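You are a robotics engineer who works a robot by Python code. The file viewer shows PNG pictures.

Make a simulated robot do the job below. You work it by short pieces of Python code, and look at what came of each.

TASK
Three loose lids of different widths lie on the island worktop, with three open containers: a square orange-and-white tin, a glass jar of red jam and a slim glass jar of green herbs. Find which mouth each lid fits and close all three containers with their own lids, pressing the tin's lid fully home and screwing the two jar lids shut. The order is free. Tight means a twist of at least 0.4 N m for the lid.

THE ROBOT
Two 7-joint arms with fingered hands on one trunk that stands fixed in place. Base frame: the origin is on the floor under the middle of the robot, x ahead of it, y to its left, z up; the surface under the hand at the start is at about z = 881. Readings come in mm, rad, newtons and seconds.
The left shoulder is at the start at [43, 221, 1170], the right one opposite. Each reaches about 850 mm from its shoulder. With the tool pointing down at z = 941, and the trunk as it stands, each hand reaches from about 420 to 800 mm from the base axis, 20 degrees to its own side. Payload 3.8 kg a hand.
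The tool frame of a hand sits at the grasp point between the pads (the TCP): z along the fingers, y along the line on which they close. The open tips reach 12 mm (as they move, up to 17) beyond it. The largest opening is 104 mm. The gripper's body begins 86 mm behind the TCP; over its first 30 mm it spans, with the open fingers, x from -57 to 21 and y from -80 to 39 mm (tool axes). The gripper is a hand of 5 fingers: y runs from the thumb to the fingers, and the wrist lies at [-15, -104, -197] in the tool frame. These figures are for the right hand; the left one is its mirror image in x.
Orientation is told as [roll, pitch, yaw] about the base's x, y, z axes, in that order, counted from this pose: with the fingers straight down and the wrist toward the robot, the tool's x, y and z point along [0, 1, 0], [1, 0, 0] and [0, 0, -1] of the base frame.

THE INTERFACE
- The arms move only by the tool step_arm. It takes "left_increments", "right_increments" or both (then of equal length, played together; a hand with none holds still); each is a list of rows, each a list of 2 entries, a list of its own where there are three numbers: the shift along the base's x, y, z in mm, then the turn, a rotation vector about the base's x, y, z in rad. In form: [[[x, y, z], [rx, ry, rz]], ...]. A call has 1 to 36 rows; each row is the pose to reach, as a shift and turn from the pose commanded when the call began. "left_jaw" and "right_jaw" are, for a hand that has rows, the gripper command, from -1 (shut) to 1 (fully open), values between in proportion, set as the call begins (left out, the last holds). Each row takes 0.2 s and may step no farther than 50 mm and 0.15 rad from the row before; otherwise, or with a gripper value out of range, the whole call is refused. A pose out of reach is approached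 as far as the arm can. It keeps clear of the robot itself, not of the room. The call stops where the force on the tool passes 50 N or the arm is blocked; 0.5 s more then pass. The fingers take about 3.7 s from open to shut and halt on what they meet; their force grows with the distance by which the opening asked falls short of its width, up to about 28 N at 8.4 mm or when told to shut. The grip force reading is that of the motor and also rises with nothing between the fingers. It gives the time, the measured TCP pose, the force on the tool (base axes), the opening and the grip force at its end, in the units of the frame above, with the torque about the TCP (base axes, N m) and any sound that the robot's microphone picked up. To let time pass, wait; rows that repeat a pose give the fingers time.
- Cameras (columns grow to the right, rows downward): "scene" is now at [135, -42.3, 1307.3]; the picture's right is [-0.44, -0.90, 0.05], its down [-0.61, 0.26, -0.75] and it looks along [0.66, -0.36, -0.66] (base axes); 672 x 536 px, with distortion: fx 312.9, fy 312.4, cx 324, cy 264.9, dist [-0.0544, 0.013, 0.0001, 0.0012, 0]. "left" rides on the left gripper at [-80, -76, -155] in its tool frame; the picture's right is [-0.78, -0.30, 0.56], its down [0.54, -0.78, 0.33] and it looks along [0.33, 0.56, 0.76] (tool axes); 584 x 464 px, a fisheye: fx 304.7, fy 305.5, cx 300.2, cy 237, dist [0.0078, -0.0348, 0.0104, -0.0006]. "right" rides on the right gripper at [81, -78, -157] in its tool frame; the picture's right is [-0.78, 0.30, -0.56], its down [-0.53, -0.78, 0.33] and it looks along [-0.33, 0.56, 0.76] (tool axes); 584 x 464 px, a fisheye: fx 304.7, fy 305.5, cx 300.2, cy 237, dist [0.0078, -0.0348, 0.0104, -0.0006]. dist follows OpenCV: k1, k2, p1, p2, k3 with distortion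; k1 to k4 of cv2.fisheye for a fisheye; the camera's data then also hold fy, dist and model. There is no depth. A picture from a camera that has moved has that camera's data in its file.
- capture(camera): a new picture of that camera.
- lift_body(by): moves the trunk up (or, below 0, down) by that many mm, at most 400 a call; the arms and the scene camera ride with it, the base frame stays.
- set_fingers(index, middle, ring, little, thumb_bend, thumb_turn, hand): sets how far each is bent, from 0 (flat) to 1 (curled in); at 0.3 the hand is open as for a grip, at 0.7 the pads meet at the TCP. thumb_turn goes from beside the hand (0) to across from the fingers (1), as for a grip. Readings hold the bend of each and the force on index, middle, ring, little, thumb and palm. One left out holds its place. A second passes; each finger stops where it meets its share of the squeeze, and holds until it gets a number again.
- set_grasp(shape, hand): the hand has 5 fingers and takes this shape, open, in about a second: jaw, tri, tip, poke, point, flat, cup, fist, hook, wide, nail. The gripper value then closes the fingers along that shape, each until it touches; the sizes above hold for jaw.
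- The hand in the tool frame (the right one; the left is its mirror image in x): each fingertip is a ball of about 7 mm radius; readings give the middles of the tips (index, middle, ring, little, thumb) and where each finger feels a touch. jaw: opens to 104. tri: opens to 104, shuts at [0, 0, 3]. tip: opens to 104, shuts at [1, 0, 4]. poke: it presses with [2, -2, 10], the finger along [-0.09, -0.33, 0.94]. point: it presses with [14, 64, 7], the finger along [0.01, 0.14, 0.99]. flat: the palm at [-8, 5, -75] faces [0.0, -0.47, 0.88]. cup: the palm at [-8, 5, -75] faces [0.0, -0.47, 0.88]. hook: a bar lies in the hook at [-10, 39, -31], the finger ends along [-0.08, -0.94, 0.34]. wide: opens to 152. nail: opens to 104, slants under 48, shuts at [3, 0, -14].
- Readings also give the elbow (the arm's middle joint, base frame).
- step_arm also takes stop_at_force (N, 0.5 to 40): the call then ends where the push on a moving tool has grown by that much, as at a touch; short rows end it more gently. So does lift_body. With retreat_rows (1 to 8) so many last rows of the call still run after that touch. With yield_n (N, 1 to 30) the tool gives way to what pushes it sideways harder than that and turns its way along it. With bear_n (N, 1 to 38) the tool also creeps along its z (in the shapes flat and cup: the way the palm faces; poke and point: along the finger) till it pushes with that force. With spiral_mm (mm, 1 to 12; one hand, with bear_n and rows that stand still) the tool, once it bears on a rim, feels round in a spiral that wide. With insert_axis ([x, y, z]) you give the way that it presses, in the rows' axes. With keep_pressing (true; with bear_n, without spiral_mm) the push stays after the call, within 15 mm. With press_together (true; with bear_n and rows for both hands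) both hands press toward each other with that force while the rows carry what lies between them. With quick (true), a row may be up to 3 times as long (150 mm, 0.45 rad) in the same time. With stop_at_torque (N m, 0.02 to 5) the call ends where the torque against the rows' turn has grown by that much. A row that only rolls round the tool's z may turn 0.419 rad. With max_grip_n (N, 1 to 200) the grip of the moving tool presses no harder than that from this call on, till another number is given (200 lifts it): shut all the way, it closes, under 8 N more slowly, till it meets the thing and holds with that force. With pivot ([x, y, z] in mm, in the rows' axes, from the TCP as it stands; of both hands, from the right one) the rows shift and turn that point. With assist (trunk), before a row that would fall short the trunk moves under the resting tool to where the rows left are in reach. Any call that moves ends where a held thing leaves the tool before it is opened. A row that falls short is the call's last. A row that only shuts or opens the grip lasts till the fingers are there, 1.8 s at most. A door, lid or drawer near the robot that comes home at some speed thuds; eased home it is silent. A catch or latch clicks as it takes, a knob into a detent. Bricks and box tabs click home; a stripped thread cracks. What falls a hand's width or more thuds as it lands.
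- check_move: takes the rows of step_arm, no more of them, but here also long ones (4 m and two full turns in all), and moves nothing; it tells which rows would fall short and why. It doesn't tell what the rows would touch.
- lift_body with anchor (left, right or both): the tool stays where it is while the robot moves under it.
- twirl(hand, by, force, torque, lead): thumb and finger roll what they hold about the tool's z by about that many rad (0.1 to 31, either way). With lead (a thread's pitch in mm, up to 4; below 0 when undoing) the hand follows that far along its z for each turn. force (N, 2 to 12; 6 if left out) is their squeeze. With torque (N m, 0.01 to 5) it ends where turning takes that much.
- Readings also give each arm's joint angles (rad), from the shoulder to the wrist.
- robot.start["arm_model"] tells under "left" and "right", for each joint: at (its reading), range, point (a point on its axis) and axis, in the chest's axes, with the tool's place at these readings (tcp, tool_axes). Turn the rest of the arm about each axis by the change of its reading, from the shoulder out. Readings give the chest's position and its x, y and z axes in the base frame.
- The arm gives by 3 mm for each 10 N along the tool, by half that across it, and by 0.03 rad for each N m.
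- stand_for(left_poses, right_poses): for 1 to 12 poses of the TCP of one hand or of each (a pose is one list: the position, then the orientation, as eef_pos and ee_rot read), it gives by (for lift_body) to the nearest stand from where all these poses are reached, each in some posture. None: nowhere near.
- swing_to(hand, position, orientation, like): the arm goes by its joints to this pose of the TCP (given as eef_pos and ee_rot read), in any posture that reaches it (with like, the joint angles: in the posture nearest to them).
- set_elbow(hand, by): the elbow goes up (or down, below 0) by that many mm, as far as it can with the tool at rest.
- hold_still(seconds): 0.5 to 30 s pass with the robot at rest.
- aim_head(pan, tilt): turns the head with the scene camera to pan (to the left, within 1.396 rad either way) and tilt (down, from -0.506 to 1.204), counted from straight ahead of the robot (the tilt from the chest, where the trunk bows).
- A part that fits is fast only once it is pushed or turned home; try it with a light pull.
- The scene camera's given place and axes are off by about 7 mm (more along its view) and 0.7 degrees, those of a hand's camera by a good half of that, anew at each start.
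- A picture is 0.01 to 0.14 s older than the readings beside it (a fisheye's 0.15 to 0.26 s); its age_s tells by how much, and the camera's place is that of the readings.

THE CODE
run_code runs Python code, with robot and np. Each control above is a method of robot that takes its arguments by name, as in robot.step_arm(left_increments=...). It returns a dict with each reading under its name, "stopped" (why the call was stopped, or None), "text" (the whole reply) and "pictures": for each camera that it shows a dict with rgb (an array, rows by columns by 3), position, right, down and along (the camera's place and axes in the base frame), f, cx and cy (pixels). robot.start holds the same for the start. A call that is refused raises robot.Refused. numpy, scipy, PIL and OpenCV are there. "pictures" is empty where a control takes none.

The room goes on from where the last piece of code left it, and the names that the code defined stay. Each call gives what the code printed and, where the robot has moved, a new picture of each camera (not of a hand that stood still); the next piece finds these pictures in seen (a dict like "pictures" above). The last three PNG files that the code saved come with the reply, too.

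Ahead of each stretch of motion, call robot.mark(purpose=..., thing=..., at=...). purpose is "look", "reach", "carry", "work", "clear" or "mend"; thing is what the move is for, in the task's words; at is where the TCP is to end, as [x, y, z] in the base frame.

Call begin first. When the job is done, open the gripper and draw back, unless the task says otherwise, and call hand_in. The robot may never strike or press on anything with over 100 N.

Request:
begin()

```text
The code runs in /workdir/runs/start0.
time_s: 0.0
left_eef_pos: [471.2, -10.0, 1186.3]
left_ee_rot: [0.0, 0.0, 0.002]
left_force: [0.4, -0.3, -0.5]
left_moment: [0.02, 0.03, 0.0]
left_opening: 103.7
left_finger_force: 0.1
left_shape: jaw
left_bend: [0.3, 0.3, 0.3, 0.3, 0.3, 0.97]
left_finger forces: [0.0, 0.1, 0.0, 0.1, 0.0, 0.0]
left_fingertips: [[-6.3, 58.0, 3.5], [11.1, 59.0, 4.1], [27.7, 60.1, -0.2], [42.5, 57.0, -19.3], [-0.8, -58.9, 2.2]]
left_joint angles: [1.73, 0.269, -0.979, 1.747, 1.012, -2.011, 1.173]
left_elbow: [331.8, 275.6, 1197.7]
right_eef_pos: [349.0, -364.4, 1209.1]
right_ee_rot: [0.0, 0.001, -0.002]
right_force: [-1.0, 0.9, 0.5]
right_moment: [-0.01, 0.02, -0.03]
right_opening: 103.6
right_finger_force: 0.0
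right_shape: jaw
right_bend: [0.3, 0.3, 0.3, 0.3, 0.3, 0.97]
right_finger forces: [0.1, 0.0, 0.0, 0.0, 0.0, 0.1]
right_fingertips: [[5.8, 57.8, 3.3], [-11.8, 58.4, 3.9], [-27.9, 59.4, 0.1], [-42.9, 57.2, -19.5], [0.2, -58.5, 2.7]]
right_joint angles: [0.323, 1.457, 0.7, 2.152, 1.627, -1.841, 0.527]
right_elbow: [67.5, -511.3, 1160.6]
trunk travel left (down, up): [-247.0, 210.0]
chest position: [3.8, 0.5, 1174.5]
chest axes: [[0.9932, -0.0002, -0.1164], [0.0002, 1.0, 0.0001], [0.1164, -0.0001, 0.9932]]
head pan, tilt: [-0.461, 0.613]
at 0 s; pictures: scene, right, left
```

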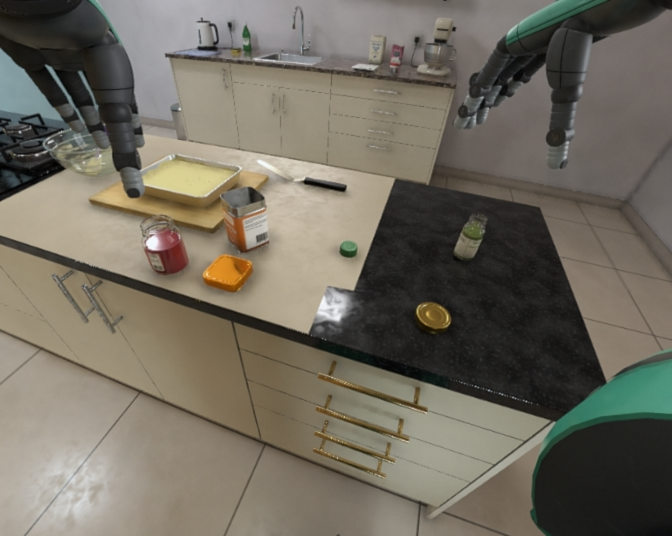

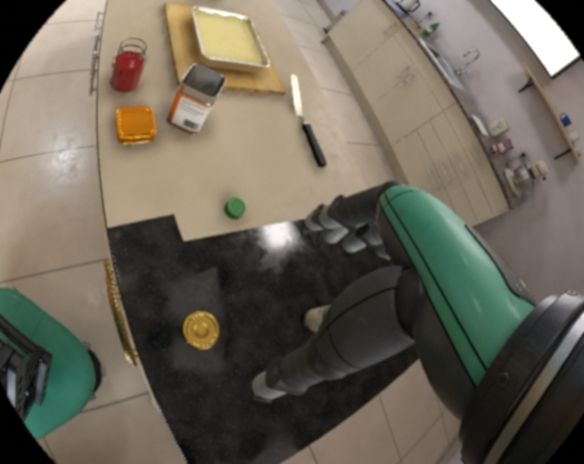

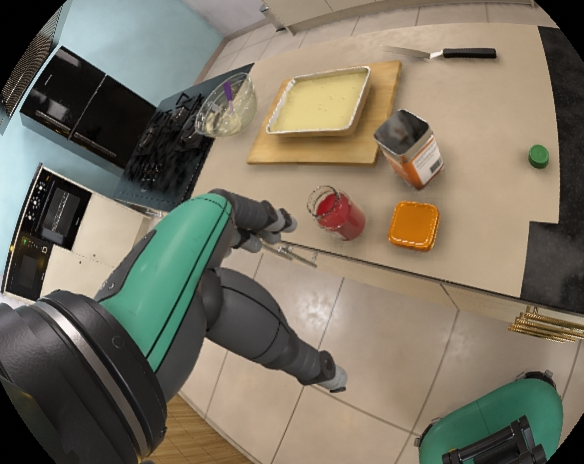

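```python
import cv2, json
from PIL import Image
S=robot.start
print(S.keys())
for k,v in S['pictures'].items():
    print(k,{a:(b if a!='rgb' else b.shape) for a,b in v.items()})
print(json.dumps(S['arm_model'],default=lambda x:np.array(x).tolist()))
P0=S['pictures']
def crop(p,box,s=4,name='c.png',grid=10):
    x0,y0,x1,y1=box
    im=cv2.resize(np.ascontiguousarray(p['rgb'][y0:y1,x0:x1]),None,fx=s,fy=s,interpolation=cv2.INTER_CUBIC)
    if grid:
        for x in range((x0+grid-1)//grid*grid,x1,grid):
            X=int((x-x0+.5)*s); cv2.line(im,(X,0),(X,6),(255,255,0),1)
            if x%(2*grid)==0: cv2.putText(im,str(x),(X-12,18),0,.4,(0,255,255),1)
        for y in range((y0+grid-1)//grid*grid,y1,grid):
            Y=int((y-y0+.5)*s); cv2.line(im,(0,Y),(6,Y),(255,255,0),1)
            if y%(2*grid)==0: cv2.putText(im,str(y),(8,Y+4),0,.4,(0,255,255),1)
    if name: Image.fromarray(im).save(name)
    return im
crop(P0['scene'],(125,170,295,305),7,'a.png')
crop(P0['scene'],(325,200,505,345),7,'b.png')
crop(P0['left'],(295,95,465,260),6,'c.png')
```

```text
dict_keys(['stopped', 'text', 'time_s', 'left_eef_pos', 'left_ee_rot', 'left_force', 'left_moment', 'left_opening', 'left_finger_force', 'left_shape', 'left_bend', 'left_finger forces', 'left_fingertips', 'left_joint angles', 'left_elbow', 'right_eef_pos', 'right_ee_rot', 'right_force', 'right_moment', 'right_opening', 'right_finger_force', 'right_shape', 'right_bend', 'right_finger forces', 'right_fingertips', 'right_joint angles', 'right_elbow', 'trunk travel left (down, up)', 'chest position', 'chest axes', 'head pan, tilt', 'pictures', 'arm_model'])
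scene {'position': array([ 135. ,  -42.3, 1307.3]), 'right': array([-0.4421, -0.8955,  0.0517]), 'down': array([-0.6063,  0.2559, -0.753 ]), 'along': array([ 0.6611, -0.3642, -0.656 ]), 'f': 312.9, 'cx': 324.0, 'cy': 264.9, 'fy': 312.4, 'dist': array([-0.0544,  0.013 ,  0.0001,  0.0012,  0.    ]), 'model': 'radial', 'age_s': 0.111, 'rgb': (536, 672, 3)}
right {'position': array([ 270.1, -283.4, 1364.3]), 'right': array([ 0.2968, -0.7766,  0.5557]), 'down': array([-0.7762, -0.5351, -0.3334]), 'along': array([ 0.5564, -0.3324, -0.7615]), 'f': 304.7, 'cx': 300.2, 'cy': 237.0, 'fy': 305.5, 'dist': array([ 0.0078, -0.0348,  0.0104, -0.0006]), 'model': 'fisheye', 'age_s': 0.186, 'rgb': (464, 584, 3)}
left {'position': array([ 395.8,  -89.7, 1340.3]), 'right': array([-0.2964, -0.7756, -0.5574]), 'down': array([-0.7766,  0.5353, -0.3321]), 'along': array([ 0.5559,  0.3345, -0.761 ]), 'f': 304.7, 'cx': 300.2, 'cy': 237.0, 'fy': 305.5, 'dist': array([ 0.0078, -0.0348,  0.0104, -0.0006]), 'model': 'fisheye', 'age_s': 0.175, 'rgb': (464, 584, 3)}
{"left": {"at": [1.72892, 0.26896, -0.97878, 1.74777, 1.01212, -2.0101, 1.17234], "range": [[-1.15192, 2.96706], [-0.40143, 2.56563], [-2.56563, 2.56563], [0.03491, 2.51327], [-2.86234, 2.86234], [-2.00713, 2.00713], [-3.00197, 3.00197]], "point": [[39.7, 152.2, 0.2], [39.7, 221.2, 0.2], [123.1, 244.5, 13.5], [321.6, 275.2, 61.9], [345.8, 191.2, 127.1], [336.9, 5.1, 249.8], [374.9, 5.1, 210.0]], "axis": [[0.0, -1.0, 0.0001], [-0.1577, 0.0001, 0.9875], [-0.952, -0.2658, -0.152], [0.2773, -0.538, -0.796], [0.0398, 0.8342, -0.55], [-0.667, -0.3877, -0.6362], [-0.6903, 0.0002, 0.7235]], "slides": [false, false, false, false, false, false, false], "tcp": [463.5, -9.9, 66.0], "tool_axes": [[0.0003, 1.0, 0.0001], [0.9933, -0.0003, 0.1159], [0.1159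, 0.0, -0.9933]]}, "right": {"at": [0.32201, 1.45787, 0.69988, 2.15269, 1.627, -1.84185, 0.52779], "range": [[-1.15192, 2.96706], [-0.40143, 2.56563], [-2.56563, 2.56563], [0.03491, 2.51327], [-2.86234, 2.86234], [-2.00713, 2.00713], [-3.00197, 3.00197]], "point": [[39.7, -152.0, 0.3], [39.7, -221.0, 0.3], [42.8, -308.0, -9.1], [65.6, -513.3, -5.8], [118.8, -488.1, 86.0], [211.8, -379.8, 257.3], [249.8, -379.8, 217.6]], "axis": [[0.0, -1.0, 0.0001], [-0.9485, 0.0, -0.3168], [0.0357, -0.9936, -0.1068], [-0.8517, -0.0861, 0.5169], [0.4172, 0.4855, 0.7683], [0.3645, -0.8637, 0.3479], [0.6904, 0.0, -0.7234]], "slides": [false, false, false, false, false, false, false], "tcp": [338.4, -364.8, 73.5], "tool_axes": [[-0.0002, 1.0, -0.0002], [0.9932, 0.0002, 0.116], [0.116, -0.0002, -0.9932]]}}
at 0 s; pictures: a.png, b.png, c.png
```

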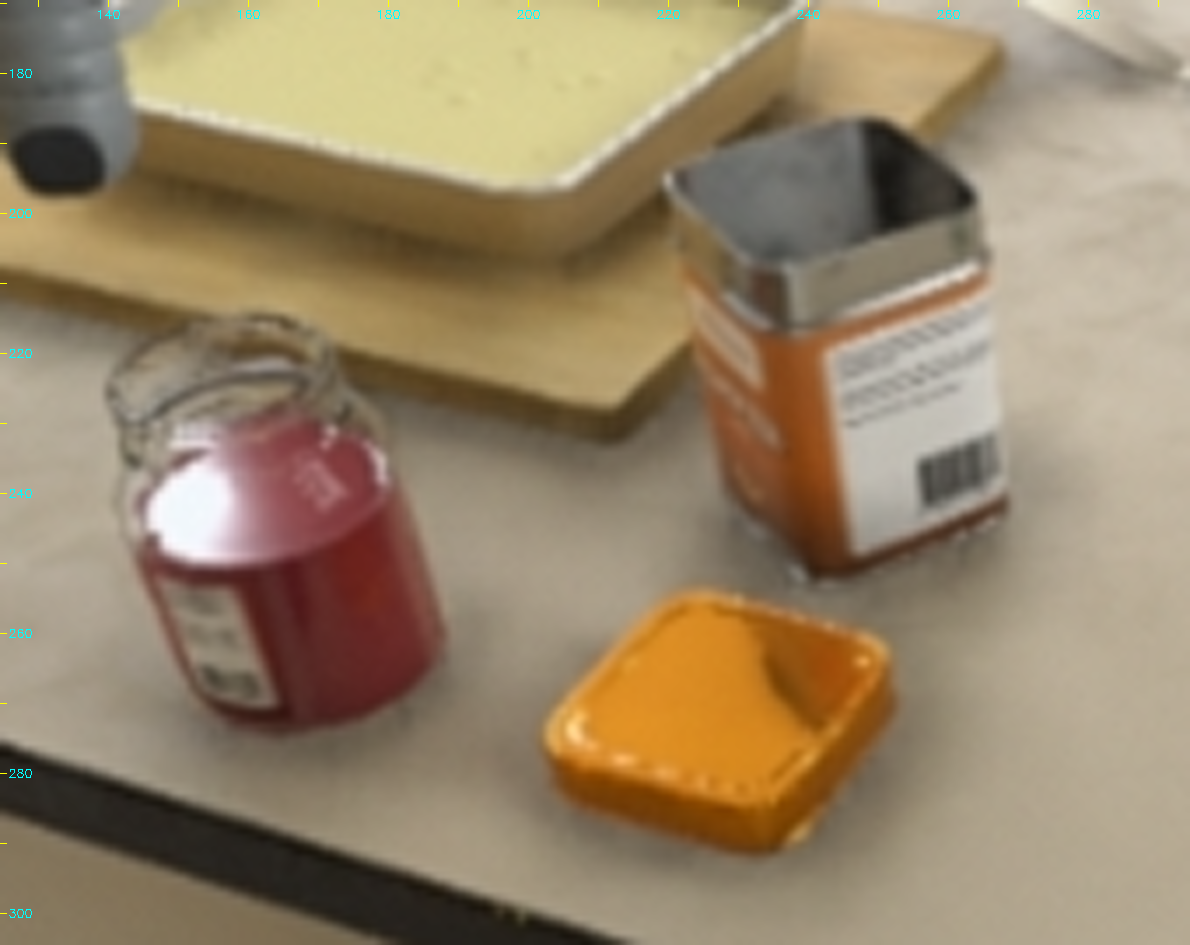

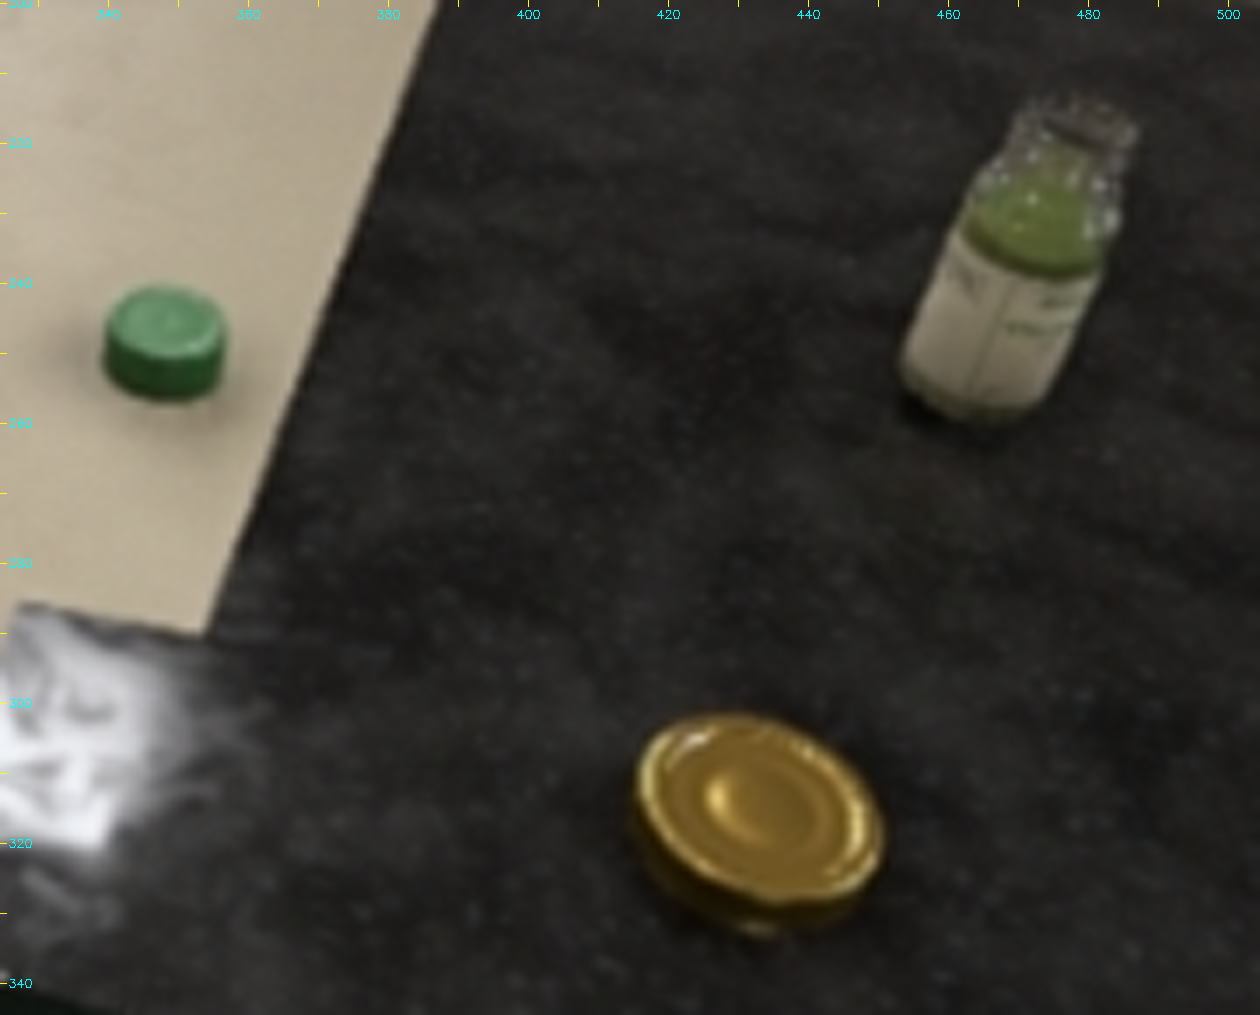

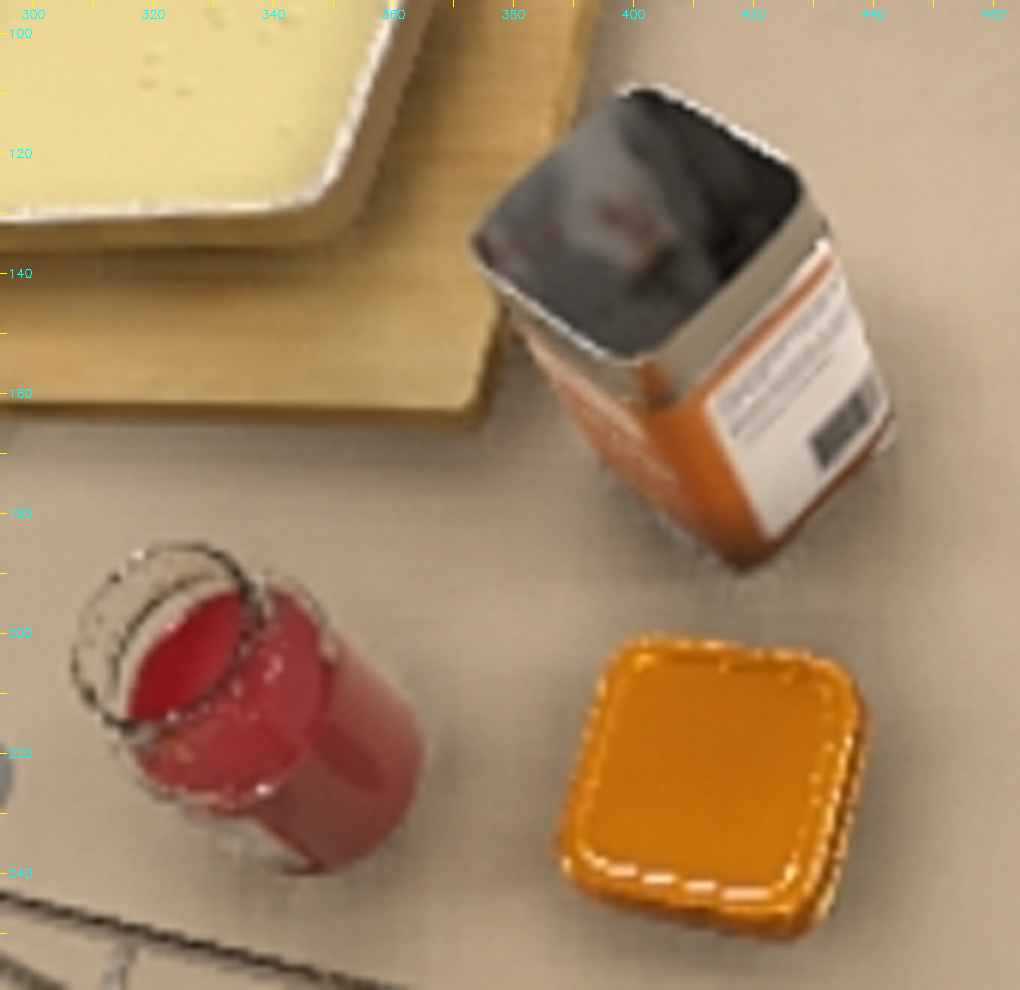

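```python
from scipy.spatial.transform import Rotation as Rot
from scipy.optimize import least_squares
np.set_printoptions(precision=3,suppress=True,linewidth=150)
def Kof(p): return np.array([[p['f'],0,p['cx']],[0,p['fy'],p['cy']],[0,0,1.]])
def Rof(p):
    M=np.array([p['right'],p['down'],p['along']],float); u,s,vt=np.linalg.svd(M); return u@vt
def proj(p,X):
    X=np.atleast_2d(np.array(X,float)); c=(X-p['position'])@Rof(p).T
    d=p['dist']
    if p['model']=='fisheye':
        r=np.hypot(c[:,0],c[:,1]); th=np.arctan2(r,c[:,2])
        td=th*(1+d[0]*th**2+d[1]*th**4+d[2]*th**6+d[3]*th**8)
        x=c[:,0]/np.maximum(r,1e-9)*td; y=c[:,1]/np.maximum(r,1e-9)*td
    else:
        a=c[:,0]/c[:,2]; b=c[:,1]/c[:,2]; r2=a*a+b*b; k=1+d[0]*r2+d[1]*r2**2+d[4]*r2**3
        x=a*k+2*d[2]*a*b+d[3]*(r2+2*a*a); y=b*k+d[2]*(r2+2*b*b)+2*d[3]*a*b
    return np.c_[p['f']*x+p['cx'],p['fy']*y+p['cy']]
def ray(p,uv):
    uv=np.array(uv,float).reshape(-1,1,2)
    if p['model']=='fisheye': n=cv2.fisheye.undistortPoints(uv,Kof(p),np.array(p['dist'],float))
    else: n=cv2.undistortPointsIter(uv,Kof(p),np.array(p['dist'],float),None,None,(3,50,1e-9))
    n=n.reshape(-1,2); d=np.c_[n,np.ones(len(n))]@Rof(p)
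    return d/np.linalg.norm(d,axis=1)[:,None]
def onz(p,uv,z):
    d=ray(p,uv); t=(z-p['position'][2])/d[:,2]; return p['position']+d*t[:,None]
def tri(obs):
    A=np.zeros((3,3));b=np.zeros(3)
    for p,uv in obs:
        d=ray(p,uv)[0]; M=np.eye(3)-np.outer(d,d); A+=M; b+=M@p['position']
    X=np.linalg.solve(A,b)
    return X,[ (proj(p,X)[0]-uv).round(1) for p,uv in obs]
def ortho(p,z,x0,x1,y0,y1,s=2,g=50):
    # picture: up=+x, left=+y
    xs=np.arange(x1,x0,-1/s); ys=np.arange(y1,y0,-1/s)
    XX,YY=np.meshgrid(xs,ys,indexing='ij')
    uv=proj(p,np.c_[XX.ravel(),YY.ravel(),np.full(XX.size,z)]).astype(np.float32)
    im=cv2.remap(np.ascontiguousarray(p['rgb']),uv[:,0].reshape(XX.shape),uv[:,1].reshape(XX.shape),cv2.INTER_CUBIC)
    if g:
        for x in range(int(np.ceil(x0/g)*g),int(x1),g):
            Y=int((x1-x)*s); cv2.line(im,(0,Y),(8,Y),(0,255,255),1); cv2.putText(im,str(x),(10,Y+4),0,.4,(0,255,255),1)
        for y in range(int(np.ceil(y0/g)*g),int(y1),g):
            X=int((y1-y)*s); cv2.line(im,(X,0),(X,8),(0,255,255),1); cv2.putText(im,str(y),(X-14,20),0,.4,(0,255,255),1)
    return im
def save(im,n): Image.fromarray(im).save(n)
ims=[ortho(P0[k],881,200,850,-650,350,1.0) for k in ('scene','left','right')]
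for im,n in zip(ims,'abc'): save(im,n+'.png')
sc,L,R=P0['scene'],P0['left'],P0['right']
print('green top',tri([(sc,(348.3,245.5)),(L,(539,155)),(R,(235.5,207))]))
print('gold top',tri([(sc,(433,314.5)),(R,(201,330))]))
print('corner',tri([(sc,(354,290.5)),(L,(558,223)),(R,(184,241))]))
print('corner',tri([(sc,(327,286)),(L,(528.5,221)),(R,(174,214.5))]))
print('orange top',tri([(sc,(227,269)),(L,(412.5,223)),(R,(135,122))]))
```

```text
green top (array([ 588.756, -343.736,  890.754]), [array([-2.4,  1.8]), array([ 3.1, -2.9]), array([-0.6, -0.7])])
gold top (array([ 357.363, -387.51 ,  896.214]), [array([-0.3, -0.2]), array([0. , 0.4])])
corner (array([ 483.988, -297.791,  869.848]), [array([-3.4,  1.2]), array([ 3.6, -1.6]), array([ 0.2, -0.2])])
corner (array([ 517.633, -256.888,  867.509]), [array([-2.9,  1.2]), array([ 3.4, -1.7]), array([ 0.1, -0.5])])
orange top (array([616.92 , -88.348, 892.974]), [array([-1.9,  0. ]), array([ 2. , -0.1]), array([ 0.5, -0.1])])
at 0 s; pictures: a.png, b.png, c.png
```

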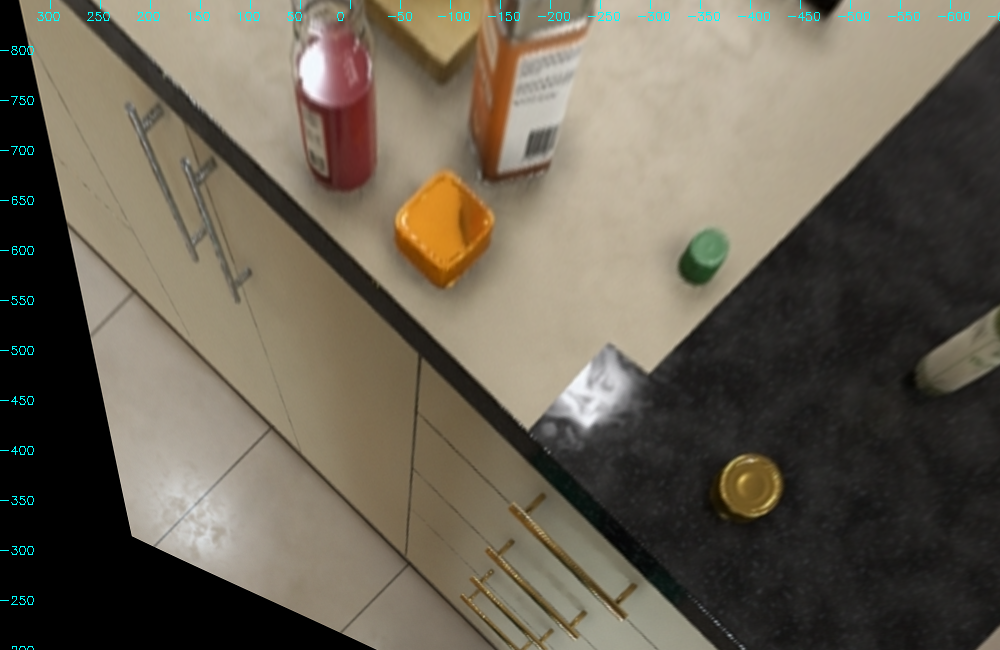

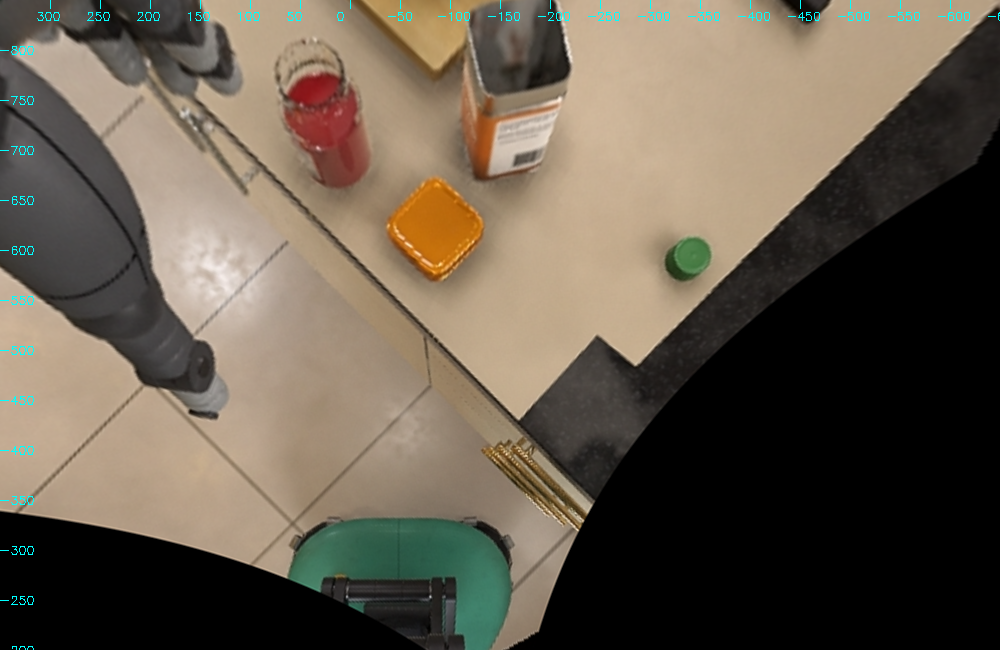

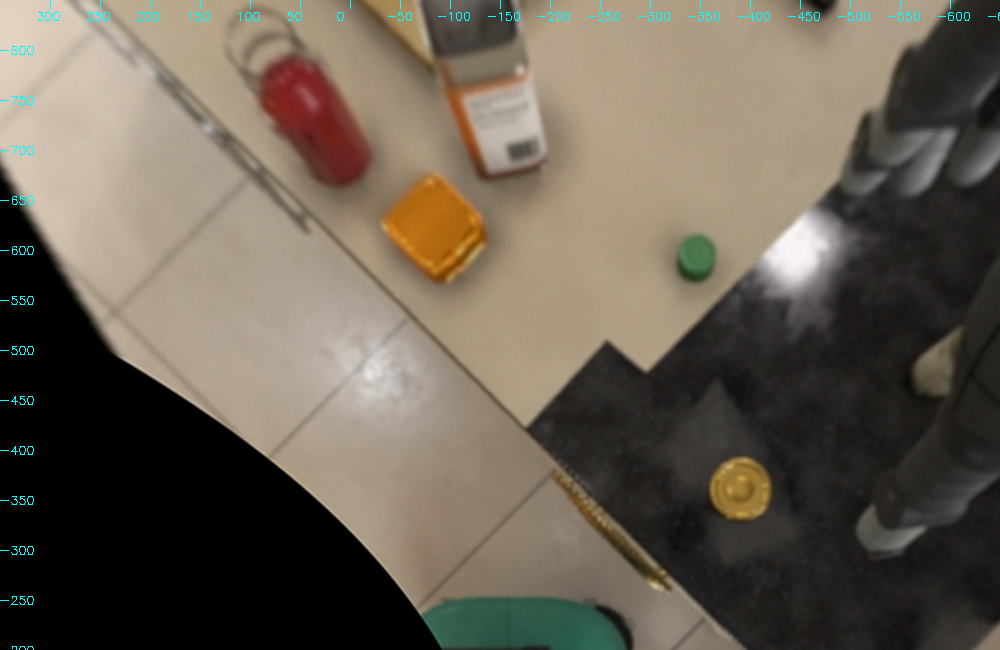

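```python
crop(sc,(20,110,400,350),3.5,'a.png');
crop(L,(180,10,584,320),3.3,'b.png');
crop(R,(80,0,400,280),4,'c.png');
```

```text
at 0 s; pictures: a.png, b.png, c.png
```

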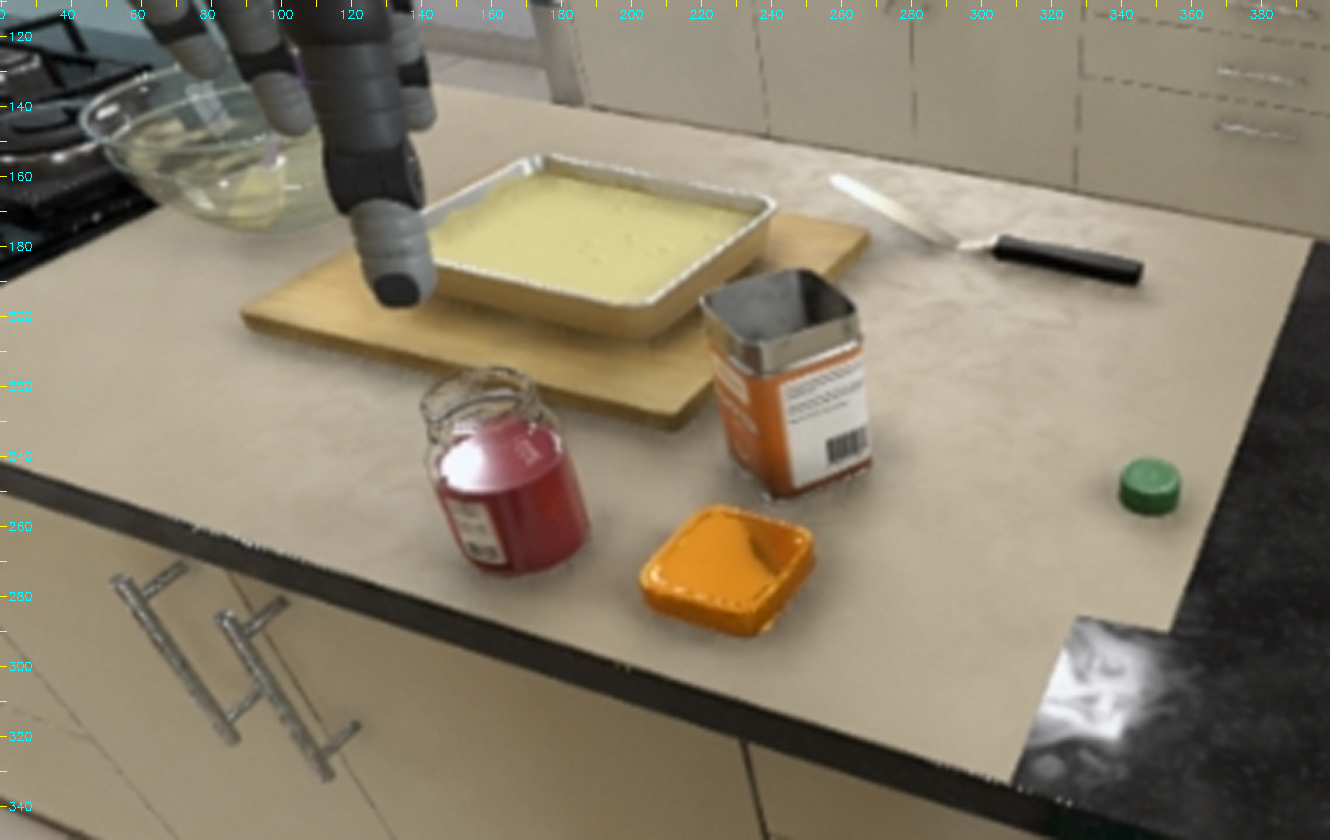

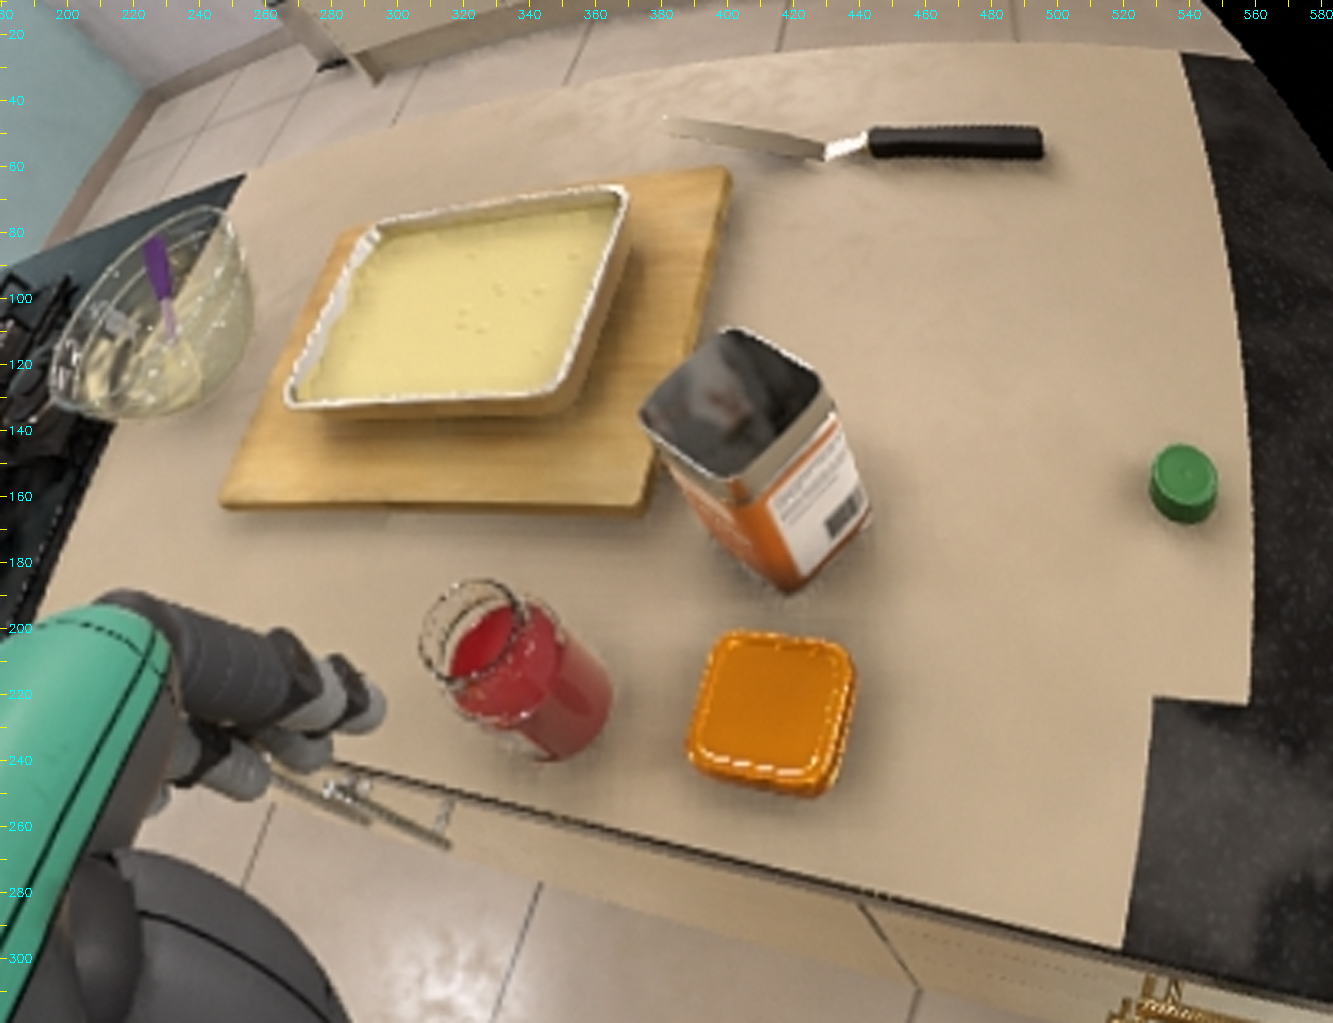

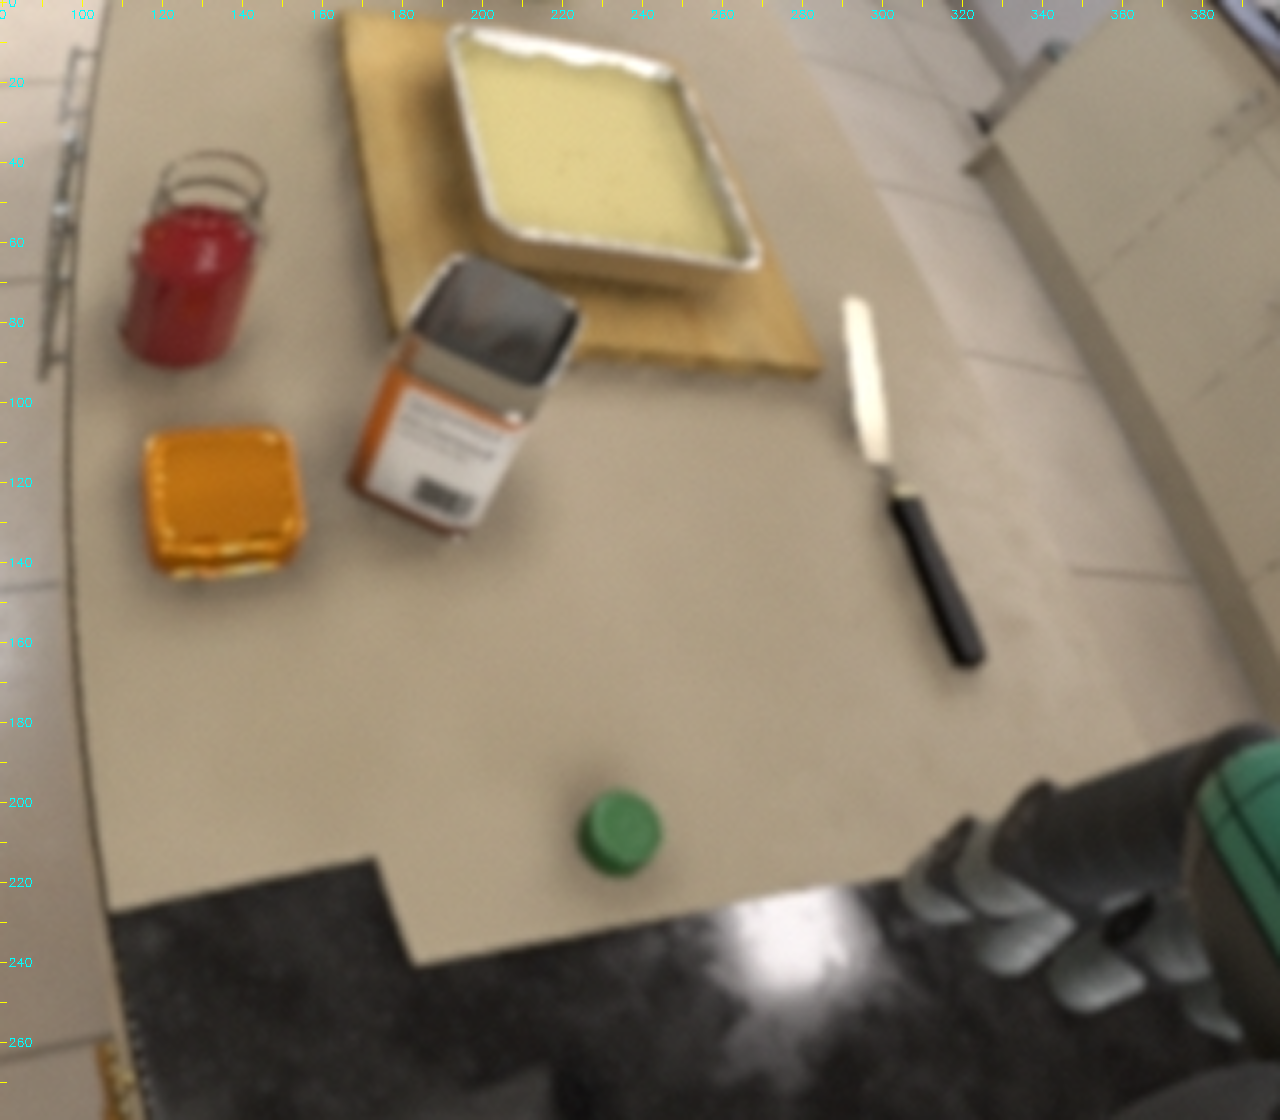

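```python
PICS={'s0':('scene',sc),'l0':('left',L),'r0':('right',R)}
OBS=[]
def addobs(pic,x0,y0,s,d):
    for k,(X,Y) in d.items(): OBS.append((pic,k,np.array([x0+X/s-.5,y0+Y/s-.5])))
addobs('s0',20,110,3.5,dict(A=(1078,616),B=(1171,632),C=(1010,784),D=(1313,240),bfr=(869,231),bnl=(241,313),bnr=(676,416),kh=(1068,260),kt=(833,178),bar=(846,445),green=(1151,477)))
addobs('l0',180,10,3.3,dict(A=(1153,696),B=(1249,705),C=(1123,946),D=(1181,52),bfr=(726,168),bnl=(219,500),bnr=(639,505),kh=(955,142),kt=(664,124),bar=(845,513),green=(1185,476)))
addobs('r0',80,0,4,dict(A=(374,857),B=(415,967),C=(110,913),bfr=(822,370),bnl=(340,12),kh=(937,582),kt=(855,298),bar=(443,497),green=(623,826)))
OBS+= [('s0','gold',np.array([433,314.5])),('r0','gold',np.array([201,330.]))]
CAL={k:np.zeros(6) for k in('scene','left','right')}
def cor(p,c):
    if isinstance(c,str): c=CAL[c]
    q=dict(p); M=Rof(p)
    q['position']=np.array(p['position'])+c[:3]@M
    M2=Rot.from_rotvec(c[3:]).as_matrix().T@M
    q['right'],q['down'],q['along']=M2
    return q
ZT=881.; ZTS=2.
KNOWN={}
def BA(verbose=True):
    names=sorted({k for _,k,_ in OBS if k not in KNOWN})
    X0=[]
    for n in names:
        o=[(cor(PICS[p][1],PICS[p][0]),uv) for p,k,uv in OBS if k==n]
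        X0.append(tri(o)[0] if len(o)>1 else onz(o[0][0],o[0][1],881)[0])
    cams=list(CAL)
    sig={'scene':np.r_[4,4,6,[.008]*3],'left':np.r_[2.3,2.3,3.5,[.0045]*3],'right':np.r_[2.3,2.3,3.5,[.0045]*3]}
    def f(v,det=False):
        C={k:v[6*i:6*i+6]*sig[k] for i,k in enumerate(cams)}; zt=v[18]; X=dict(zip(names,v[19:].reshape(-1,3))); X.update(KNOWN)
        Q={k:cor(p,C[c]) for k,(c,p) in PICS.items()}
        r=[(proj(Q[p],X[k])[0]-uv)/.5 for p,k,uv in OBS]
        if det: return C,zt,X,r
        return np.r_[np.concatenate(r),v[:18],(zt-ZT)/ZTS,[(X[k][2]-zt)/.5 for k in 'ABCD']]
    s=least_squares(f,np.r_[np.zeros(18),881,np.ravel(X0)],loss='soft_l1',f_scale=2)
    C,zt,X,r=f(s.x,True); CAL.update(C)
    if verbose:
        cov=np.linalg.pinv(s.jac.T@s.jac); sd=np.sqrt(np.diag(cov))
        for i,k in enumerate(cams): print(k,C[k][:3],np.degrees(C[k][3:]),'sd',sd[6*i:6*i+3]*sig[k][:3])
        print('zt',zt)
        for i,n in enumerate(names): print(n,X[n].round(1),sd[19+3*i:22+3*i].round(1),[(p,tuple((.5*e).round(1).tolist())) for (p,k,uv),e in zip(OBS,r) if k==n])
    return X
X=BA()
R0=np.array([[0,1,0],[1,0,0],[0,0,-1.]]).T
def Rtool(rpy): return Rot.from_euler('xyz',rpy).as_matrix()@R0
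def rpyof(M): return Rot.from_matrix(M@R0.T).as_euler('xyz')
def tips(r,h): return np.array(r[h+'_eef_pos'])+np.array(r[h+'_fingertips'])@Rtool(r[h+'_ee_rot']).T
def overlay(p,box,s,curves,name='a.png',balls=None):
    im=crop(p,box,s,None)
    for c in curves:
        uv=(proj(p,c)-box[:2]+.5)*s
        for u in uv: cv2.circle(im,(int(round(u[0])),int(round(u[1]))),1,(0,255,255),-1)
    if balls is not None:
        for b in balls:
            u=(proj(p,b)[0]-box[:2]+.5)*s; rr=7/np.linalg.norm(b-p['position'])*p['f']*s
            cv2.circle(im,(int(u[0]),int(u[1])),int(rr),(255,0,255),1)
    if name: save(im,name)
    return im
a=overlay(cor(sc,'scene'),(50,100,170,210),5,[],None,tips(S,'left'))
b=overlay(cor(sc,'scene'),(445,70,585,180),5,[],None,tips(S,'right'))
save(np.hstack([a,b]),'a.png')
a=overlay(cor(L,'left'),(220,190,370,410),4,[],None,tips(S,'left'))
b=overlay(cor(R,'right'),(240,190,390,410),4,[],None,tips(S,'right'))
save(np.hstack([a,b]),'b.png')
```

```text
scene [-1.696 -1.821  2.013] [-0.104 -0.108  0.46 ] sd [2.37  2.43  3.369]
left [ -0.327   0.199 -12.378] [-0.037  0.202 -0.137] sd [2.022 1.882 2.666]
right [-0.906 -0.19   4.075] [ 0.012 -0.057  0.031] sd [2.054 1.91  2.753]
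zt 880.4263440159867
A [ 510.8 -256.   880.4] [2.7 2.3 2. ] [('s0', (-0.2, -0.1)), ('l0', (0.2, 0.1)), ('r0', (0.0, -0.0))]
B [ 478.1 -296.3  880.5] [2.6 2.4 2. ] [('s0', (-0.3, 0.3)), ('l0', (0.2, -0.3)), ('r0', (-0.1, 0.0))]
C [ 423.5 -176.3  880.4] [2.5 2.2 2. ] [('s0', (0.3, -0.4)), ('l0', (-0.3, 0.4)), ('r0', (0.2, 0.0))]
D [ 849.2 -666.7  880.4] [5.3 5.3 2. ] [('s0', (0.3, 0.0)), ('l0', (-0.3, 0.1))]
bar [ 674.3 -179.3  908.9] [3.7 2.4 3.2] [('s0', (0.1, 0.0)), ('l0', (-0.1, -0.4)), ('r0', (-0.5, 0.2))]
bfr [ 977.4 -294.9  895.7] [8.1 3.4 5. ] [('s0', (-0.1, 0.1)), ('l0', (0.1, 0.1)), ('r0', (0.1, -0.1))]
bnl [1023.7  172.9  897. ] [10.2  5.3  6.3] [('s0', (0.1, 0.0)), ('l0', (0.0, 0.3)), ('r0', (0.3, -0.2))]
bnr [764.8 -92.1 896.7] [5.4 2.6 4.7] [('s0', (-0.2, 0.0)), ('l0', (0.2, -0.1))]
gold [ 360.3 -387.3  891.9] [2.7 2.7 3.5] [('s0', (0.1, 0.1)), ('r0', (-0.0, -0.2))]
green [ 583.8 -342.6  898.8] [3.2 2.7 3. ] [('s0', (-0.1, -0.0)), ('l0', (0.1, 0.0)), ('r0', (0.0, 0.0))]
kh [ 879.5 -434.1  887.7] [6.7 4.1 4.6] [('s0', (-0.1, 0.4)), ('l0', (0.2, -0.2)), ('r0', (0.1, -0.3))]
kt [1023.3 -281.1  927.6] [9.2 3.4 5.1] [('s0', (0.1, -0.3)), ('l0', (-0.3, -0.1)), ('r0', (-0.3, 0.5))]
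at 0 s; pictures: a.png, b.png
```

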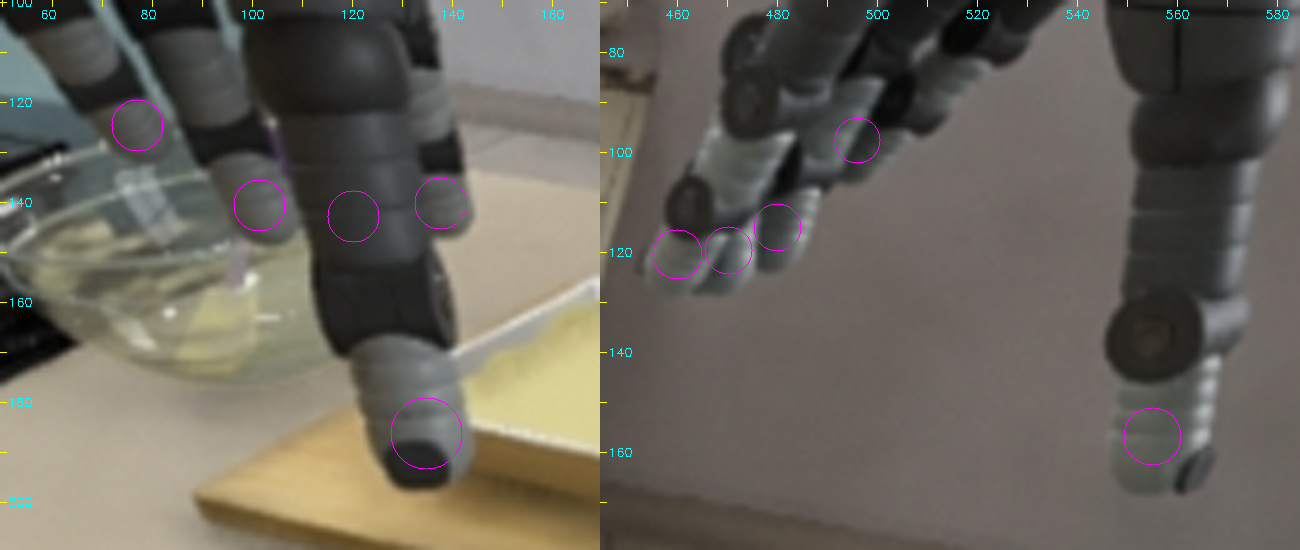

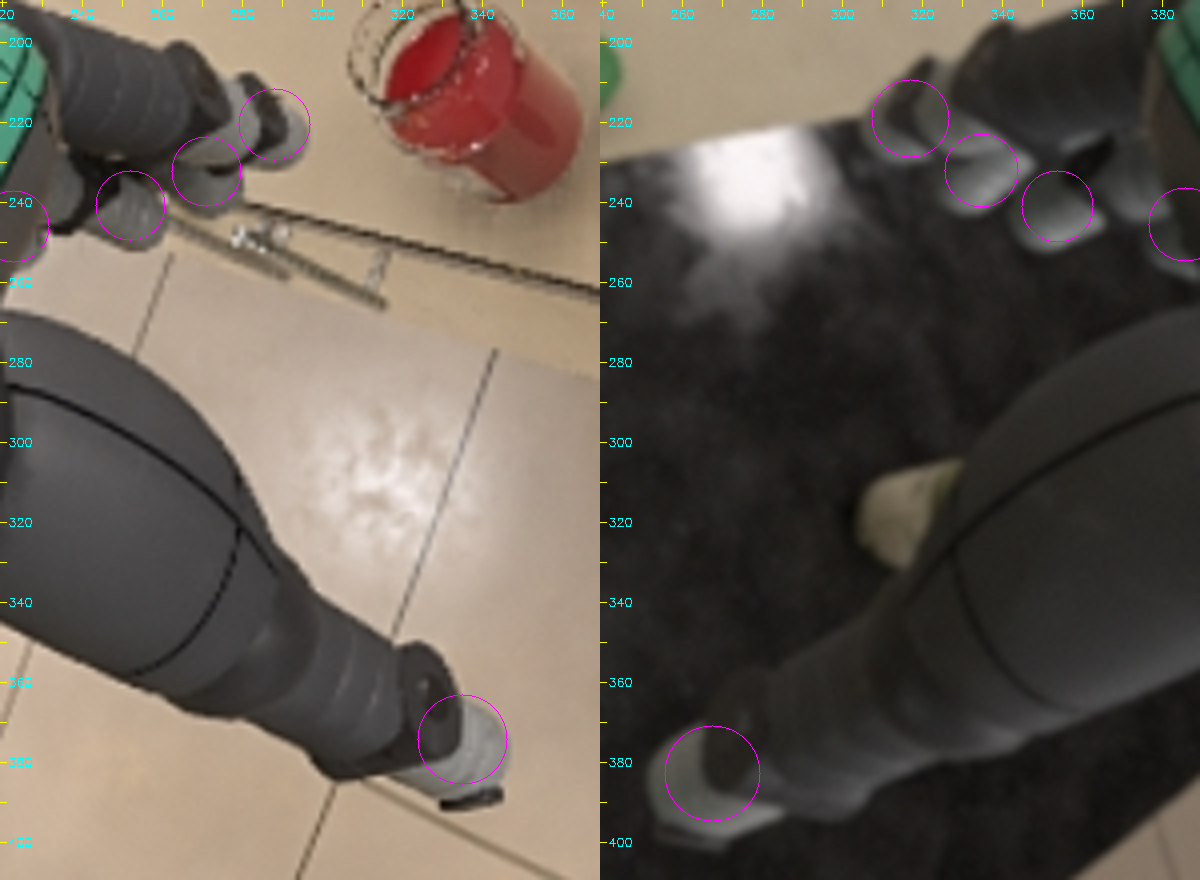

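```python
def px(x0,y0,s,pts): return np.array([[x0+X/s-.5,y0+Y/s-.5] for X,Y in pts])
def circ(c,r,n=90):
    t=np.linspace(0,2*np.pi,n,endpoint=False); return np.c_[c[0]+r*np.cos(t),c[1]+r*np.sin(t),np.full(n,c[2])]
def rsq(c,w,yaw,rc=10,n=12,w2=None):
    w2=w if w2 is None else w2
    P=[]
    for i,(sx,sy) in enumerate([(1,1),(-1,1),(-1,-1),(1,-1)]):
        t=np.linspace(0,np.pi/2,n)+i*np.pi/2
        P.append(np.c_[sx*(w/2-rc)+rc*np.cos(t),sy*(w2/2-rc)+rc*np.sin(t)])
    Q=[]
    for i in range(4):
        Q.append(P[i]); Q.append(np.linspace(P[i][-1],P[(i+1)%4][0],2*n+2)[1:-1])
    Q=np.vstack(Q); M=np.array([[np.cos(yaw),-np.sin(yaw)],[np.sin(yaw),np.cos(yaw)]])
    return np.c_[Q@M.T+c[:2],np.full(len(Q),c[2])]
def dpoly(uv,pts):
    a=uv; b=np.roll(uv,-1,0); d=b-a; out=[]
    for p in pts:
        t=np.clip(((p-a)*d).sum(1)/np.maximum((d*d).sum(1),1e-12),0,1); q=a+d*t[:,None]; e=np.linalg.norm(p-q,axis=1); i=e.argmin()
        out.append(e[i]*np.sign(d[i,0]*(p-q[i])[1]-d[i,1]*(p-q[i])[0]))
    return np.array(out)
def CP(k): return cor(PICS[k][1],PICS[k][0])
def fitc(model,x0,obs):
    f=lambda v: np.concatenate([dpoly(proj(CP(k),model(v)),pts) for k,pts in obs])
    s=least_squares(f,x0,loss='soft_l1',f_scale=.5); return s.x,np.sqrt(np.mean(s.fun**2))
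E={}
E['tin']=[('s0',px(125,170,7,[(720,153),(790,133),(850,119),(915,140),(955,172),(978,200),(930,225),(860,246),(800,263),(750,260),(710,225),(685,200),(668,178)])),
 ('l0',px(295,95,6,[(510,192),(570,137),(635,86),(700,115),(760,152),(804,190),(760,250),(700,310),(630,360),(570,335),(510,288),(473,243)])),
 ('r0',px(80,0,4,[(465,256),(520,274),(578,310),(555,355),(525,387),(470,367),(410,327),(432,285)]))]
E['jam']=[('s0',px(125,170,7,[(108,392),(140,352),(200,322),(260,314),(315,327),(334,350)])),
 ('l0',px(295,95,6,[(72,660),(90,605),(130,562),(185,542),(235,565),(255,610),(240,660),(190,712),(135,728),(92,705)])),
 ('r0',px(80,0,4,[(160,185),(178,162),(212,152),(248,162),(266,187)]))]
E['olid']=[('l0',px(295,95,6,[(650,635),(740,642),(820,655),(862,705),(558,850),(580,760),(603,680)])),
  ('s0',px(125,170,7,[(543,735),(600,668),(660,606),(700,590),(790,610),(870,635),(890,660)])),
  ('r0',px(80,0,4,[(143,480),(150,436),(210,427),(275,428),(297,475)]))]
tin,e=fitc(lambda v:rsq(v[:3],v[3],v[4],v[5]),[710,-155,975,70,.1,10],E['tin']);print('tin',tin,e)
jam,e=fitc(lambda v:circ(v[:3],v[3]),[695,10,970,26],E['jam']);print('jam',jam,e)
olid,e=fitc(lambda v:rsq(v[:3],v[3],v[4],v[5]),[612,-87,900,78,.8,12],E['olid']);print('olid',olid,e)
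g=onz(CP('s0'),px(325,200,7,[(638,780),(735,713),(884,835),(790,902)]),892);print(g)
g=onz(CP('s0'),px(325,200,7,[(106,325),(228,325)]),899);print(g,np.linalg.norm(g[0]-g[1]))
g=onz(CP('s0'),px(325,200,7,[(899,365),(920,403),(975,422),(1035,412)]),882);print(g)
cur=[rsq(tin[:3],*tin[3:],n=5),rsq(np.r_[tin[:2],881],*tin[3:],n=5),circ(jam[:3],jam[3]),circ(np.r_[jam[:2],881],32),rsq(olid[:3],*olid[3:],n=5),rsq(np.r_[olid[:2],881],*olid[3:],n=5)]
overlay(CP('s0'),(125,170,295,305),7,cur,'a.png');overlay(CP('l0'),(295,95,465,260),6,cur,'b.png');
herb=np.array([478,-586,975.])
overlay(CP('s0'),(325,200,505,345),7,[circ(herb,16),circ(np.r_[herb[:2],881],22),circ(X['gold'],29),circ(np.r_[X['gold'][:2],881],29),circ(X['green'],19),circ(np.r_[X['green'][:2],881],19)],'c.png');
```

```text
tin [ 704.544 -155.781  995.298   70.333    0.189   11.824] 0.4568593635889647
jam [691.117   8.39  983.725  27.247] 0.28118518837078715
olid [611.677 -90.783 900.284  76.342   0.778  15.521] 0.2049342875842877
[[ 380.072 -363.99   892.   ]
 [ 387.553 -402.4    892.   ]
 [ 339.547 -409.43   892.   ]
 [ 333.68  -373.249  892.   ]]
[[ 590.406 -325.135  899.   ]
 [ 575.562 -359.814  899.   ]] 37.722264289578426
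[[ 489.684 -563.741  882.   ]
 [ 472.205 -555.859  882.   ]
 [ 457.895 -565.498  882.   ]
 [ 453.644 -587.638  882.   ]]
at 0 s; pictures: a.png, b.png, c.png
```

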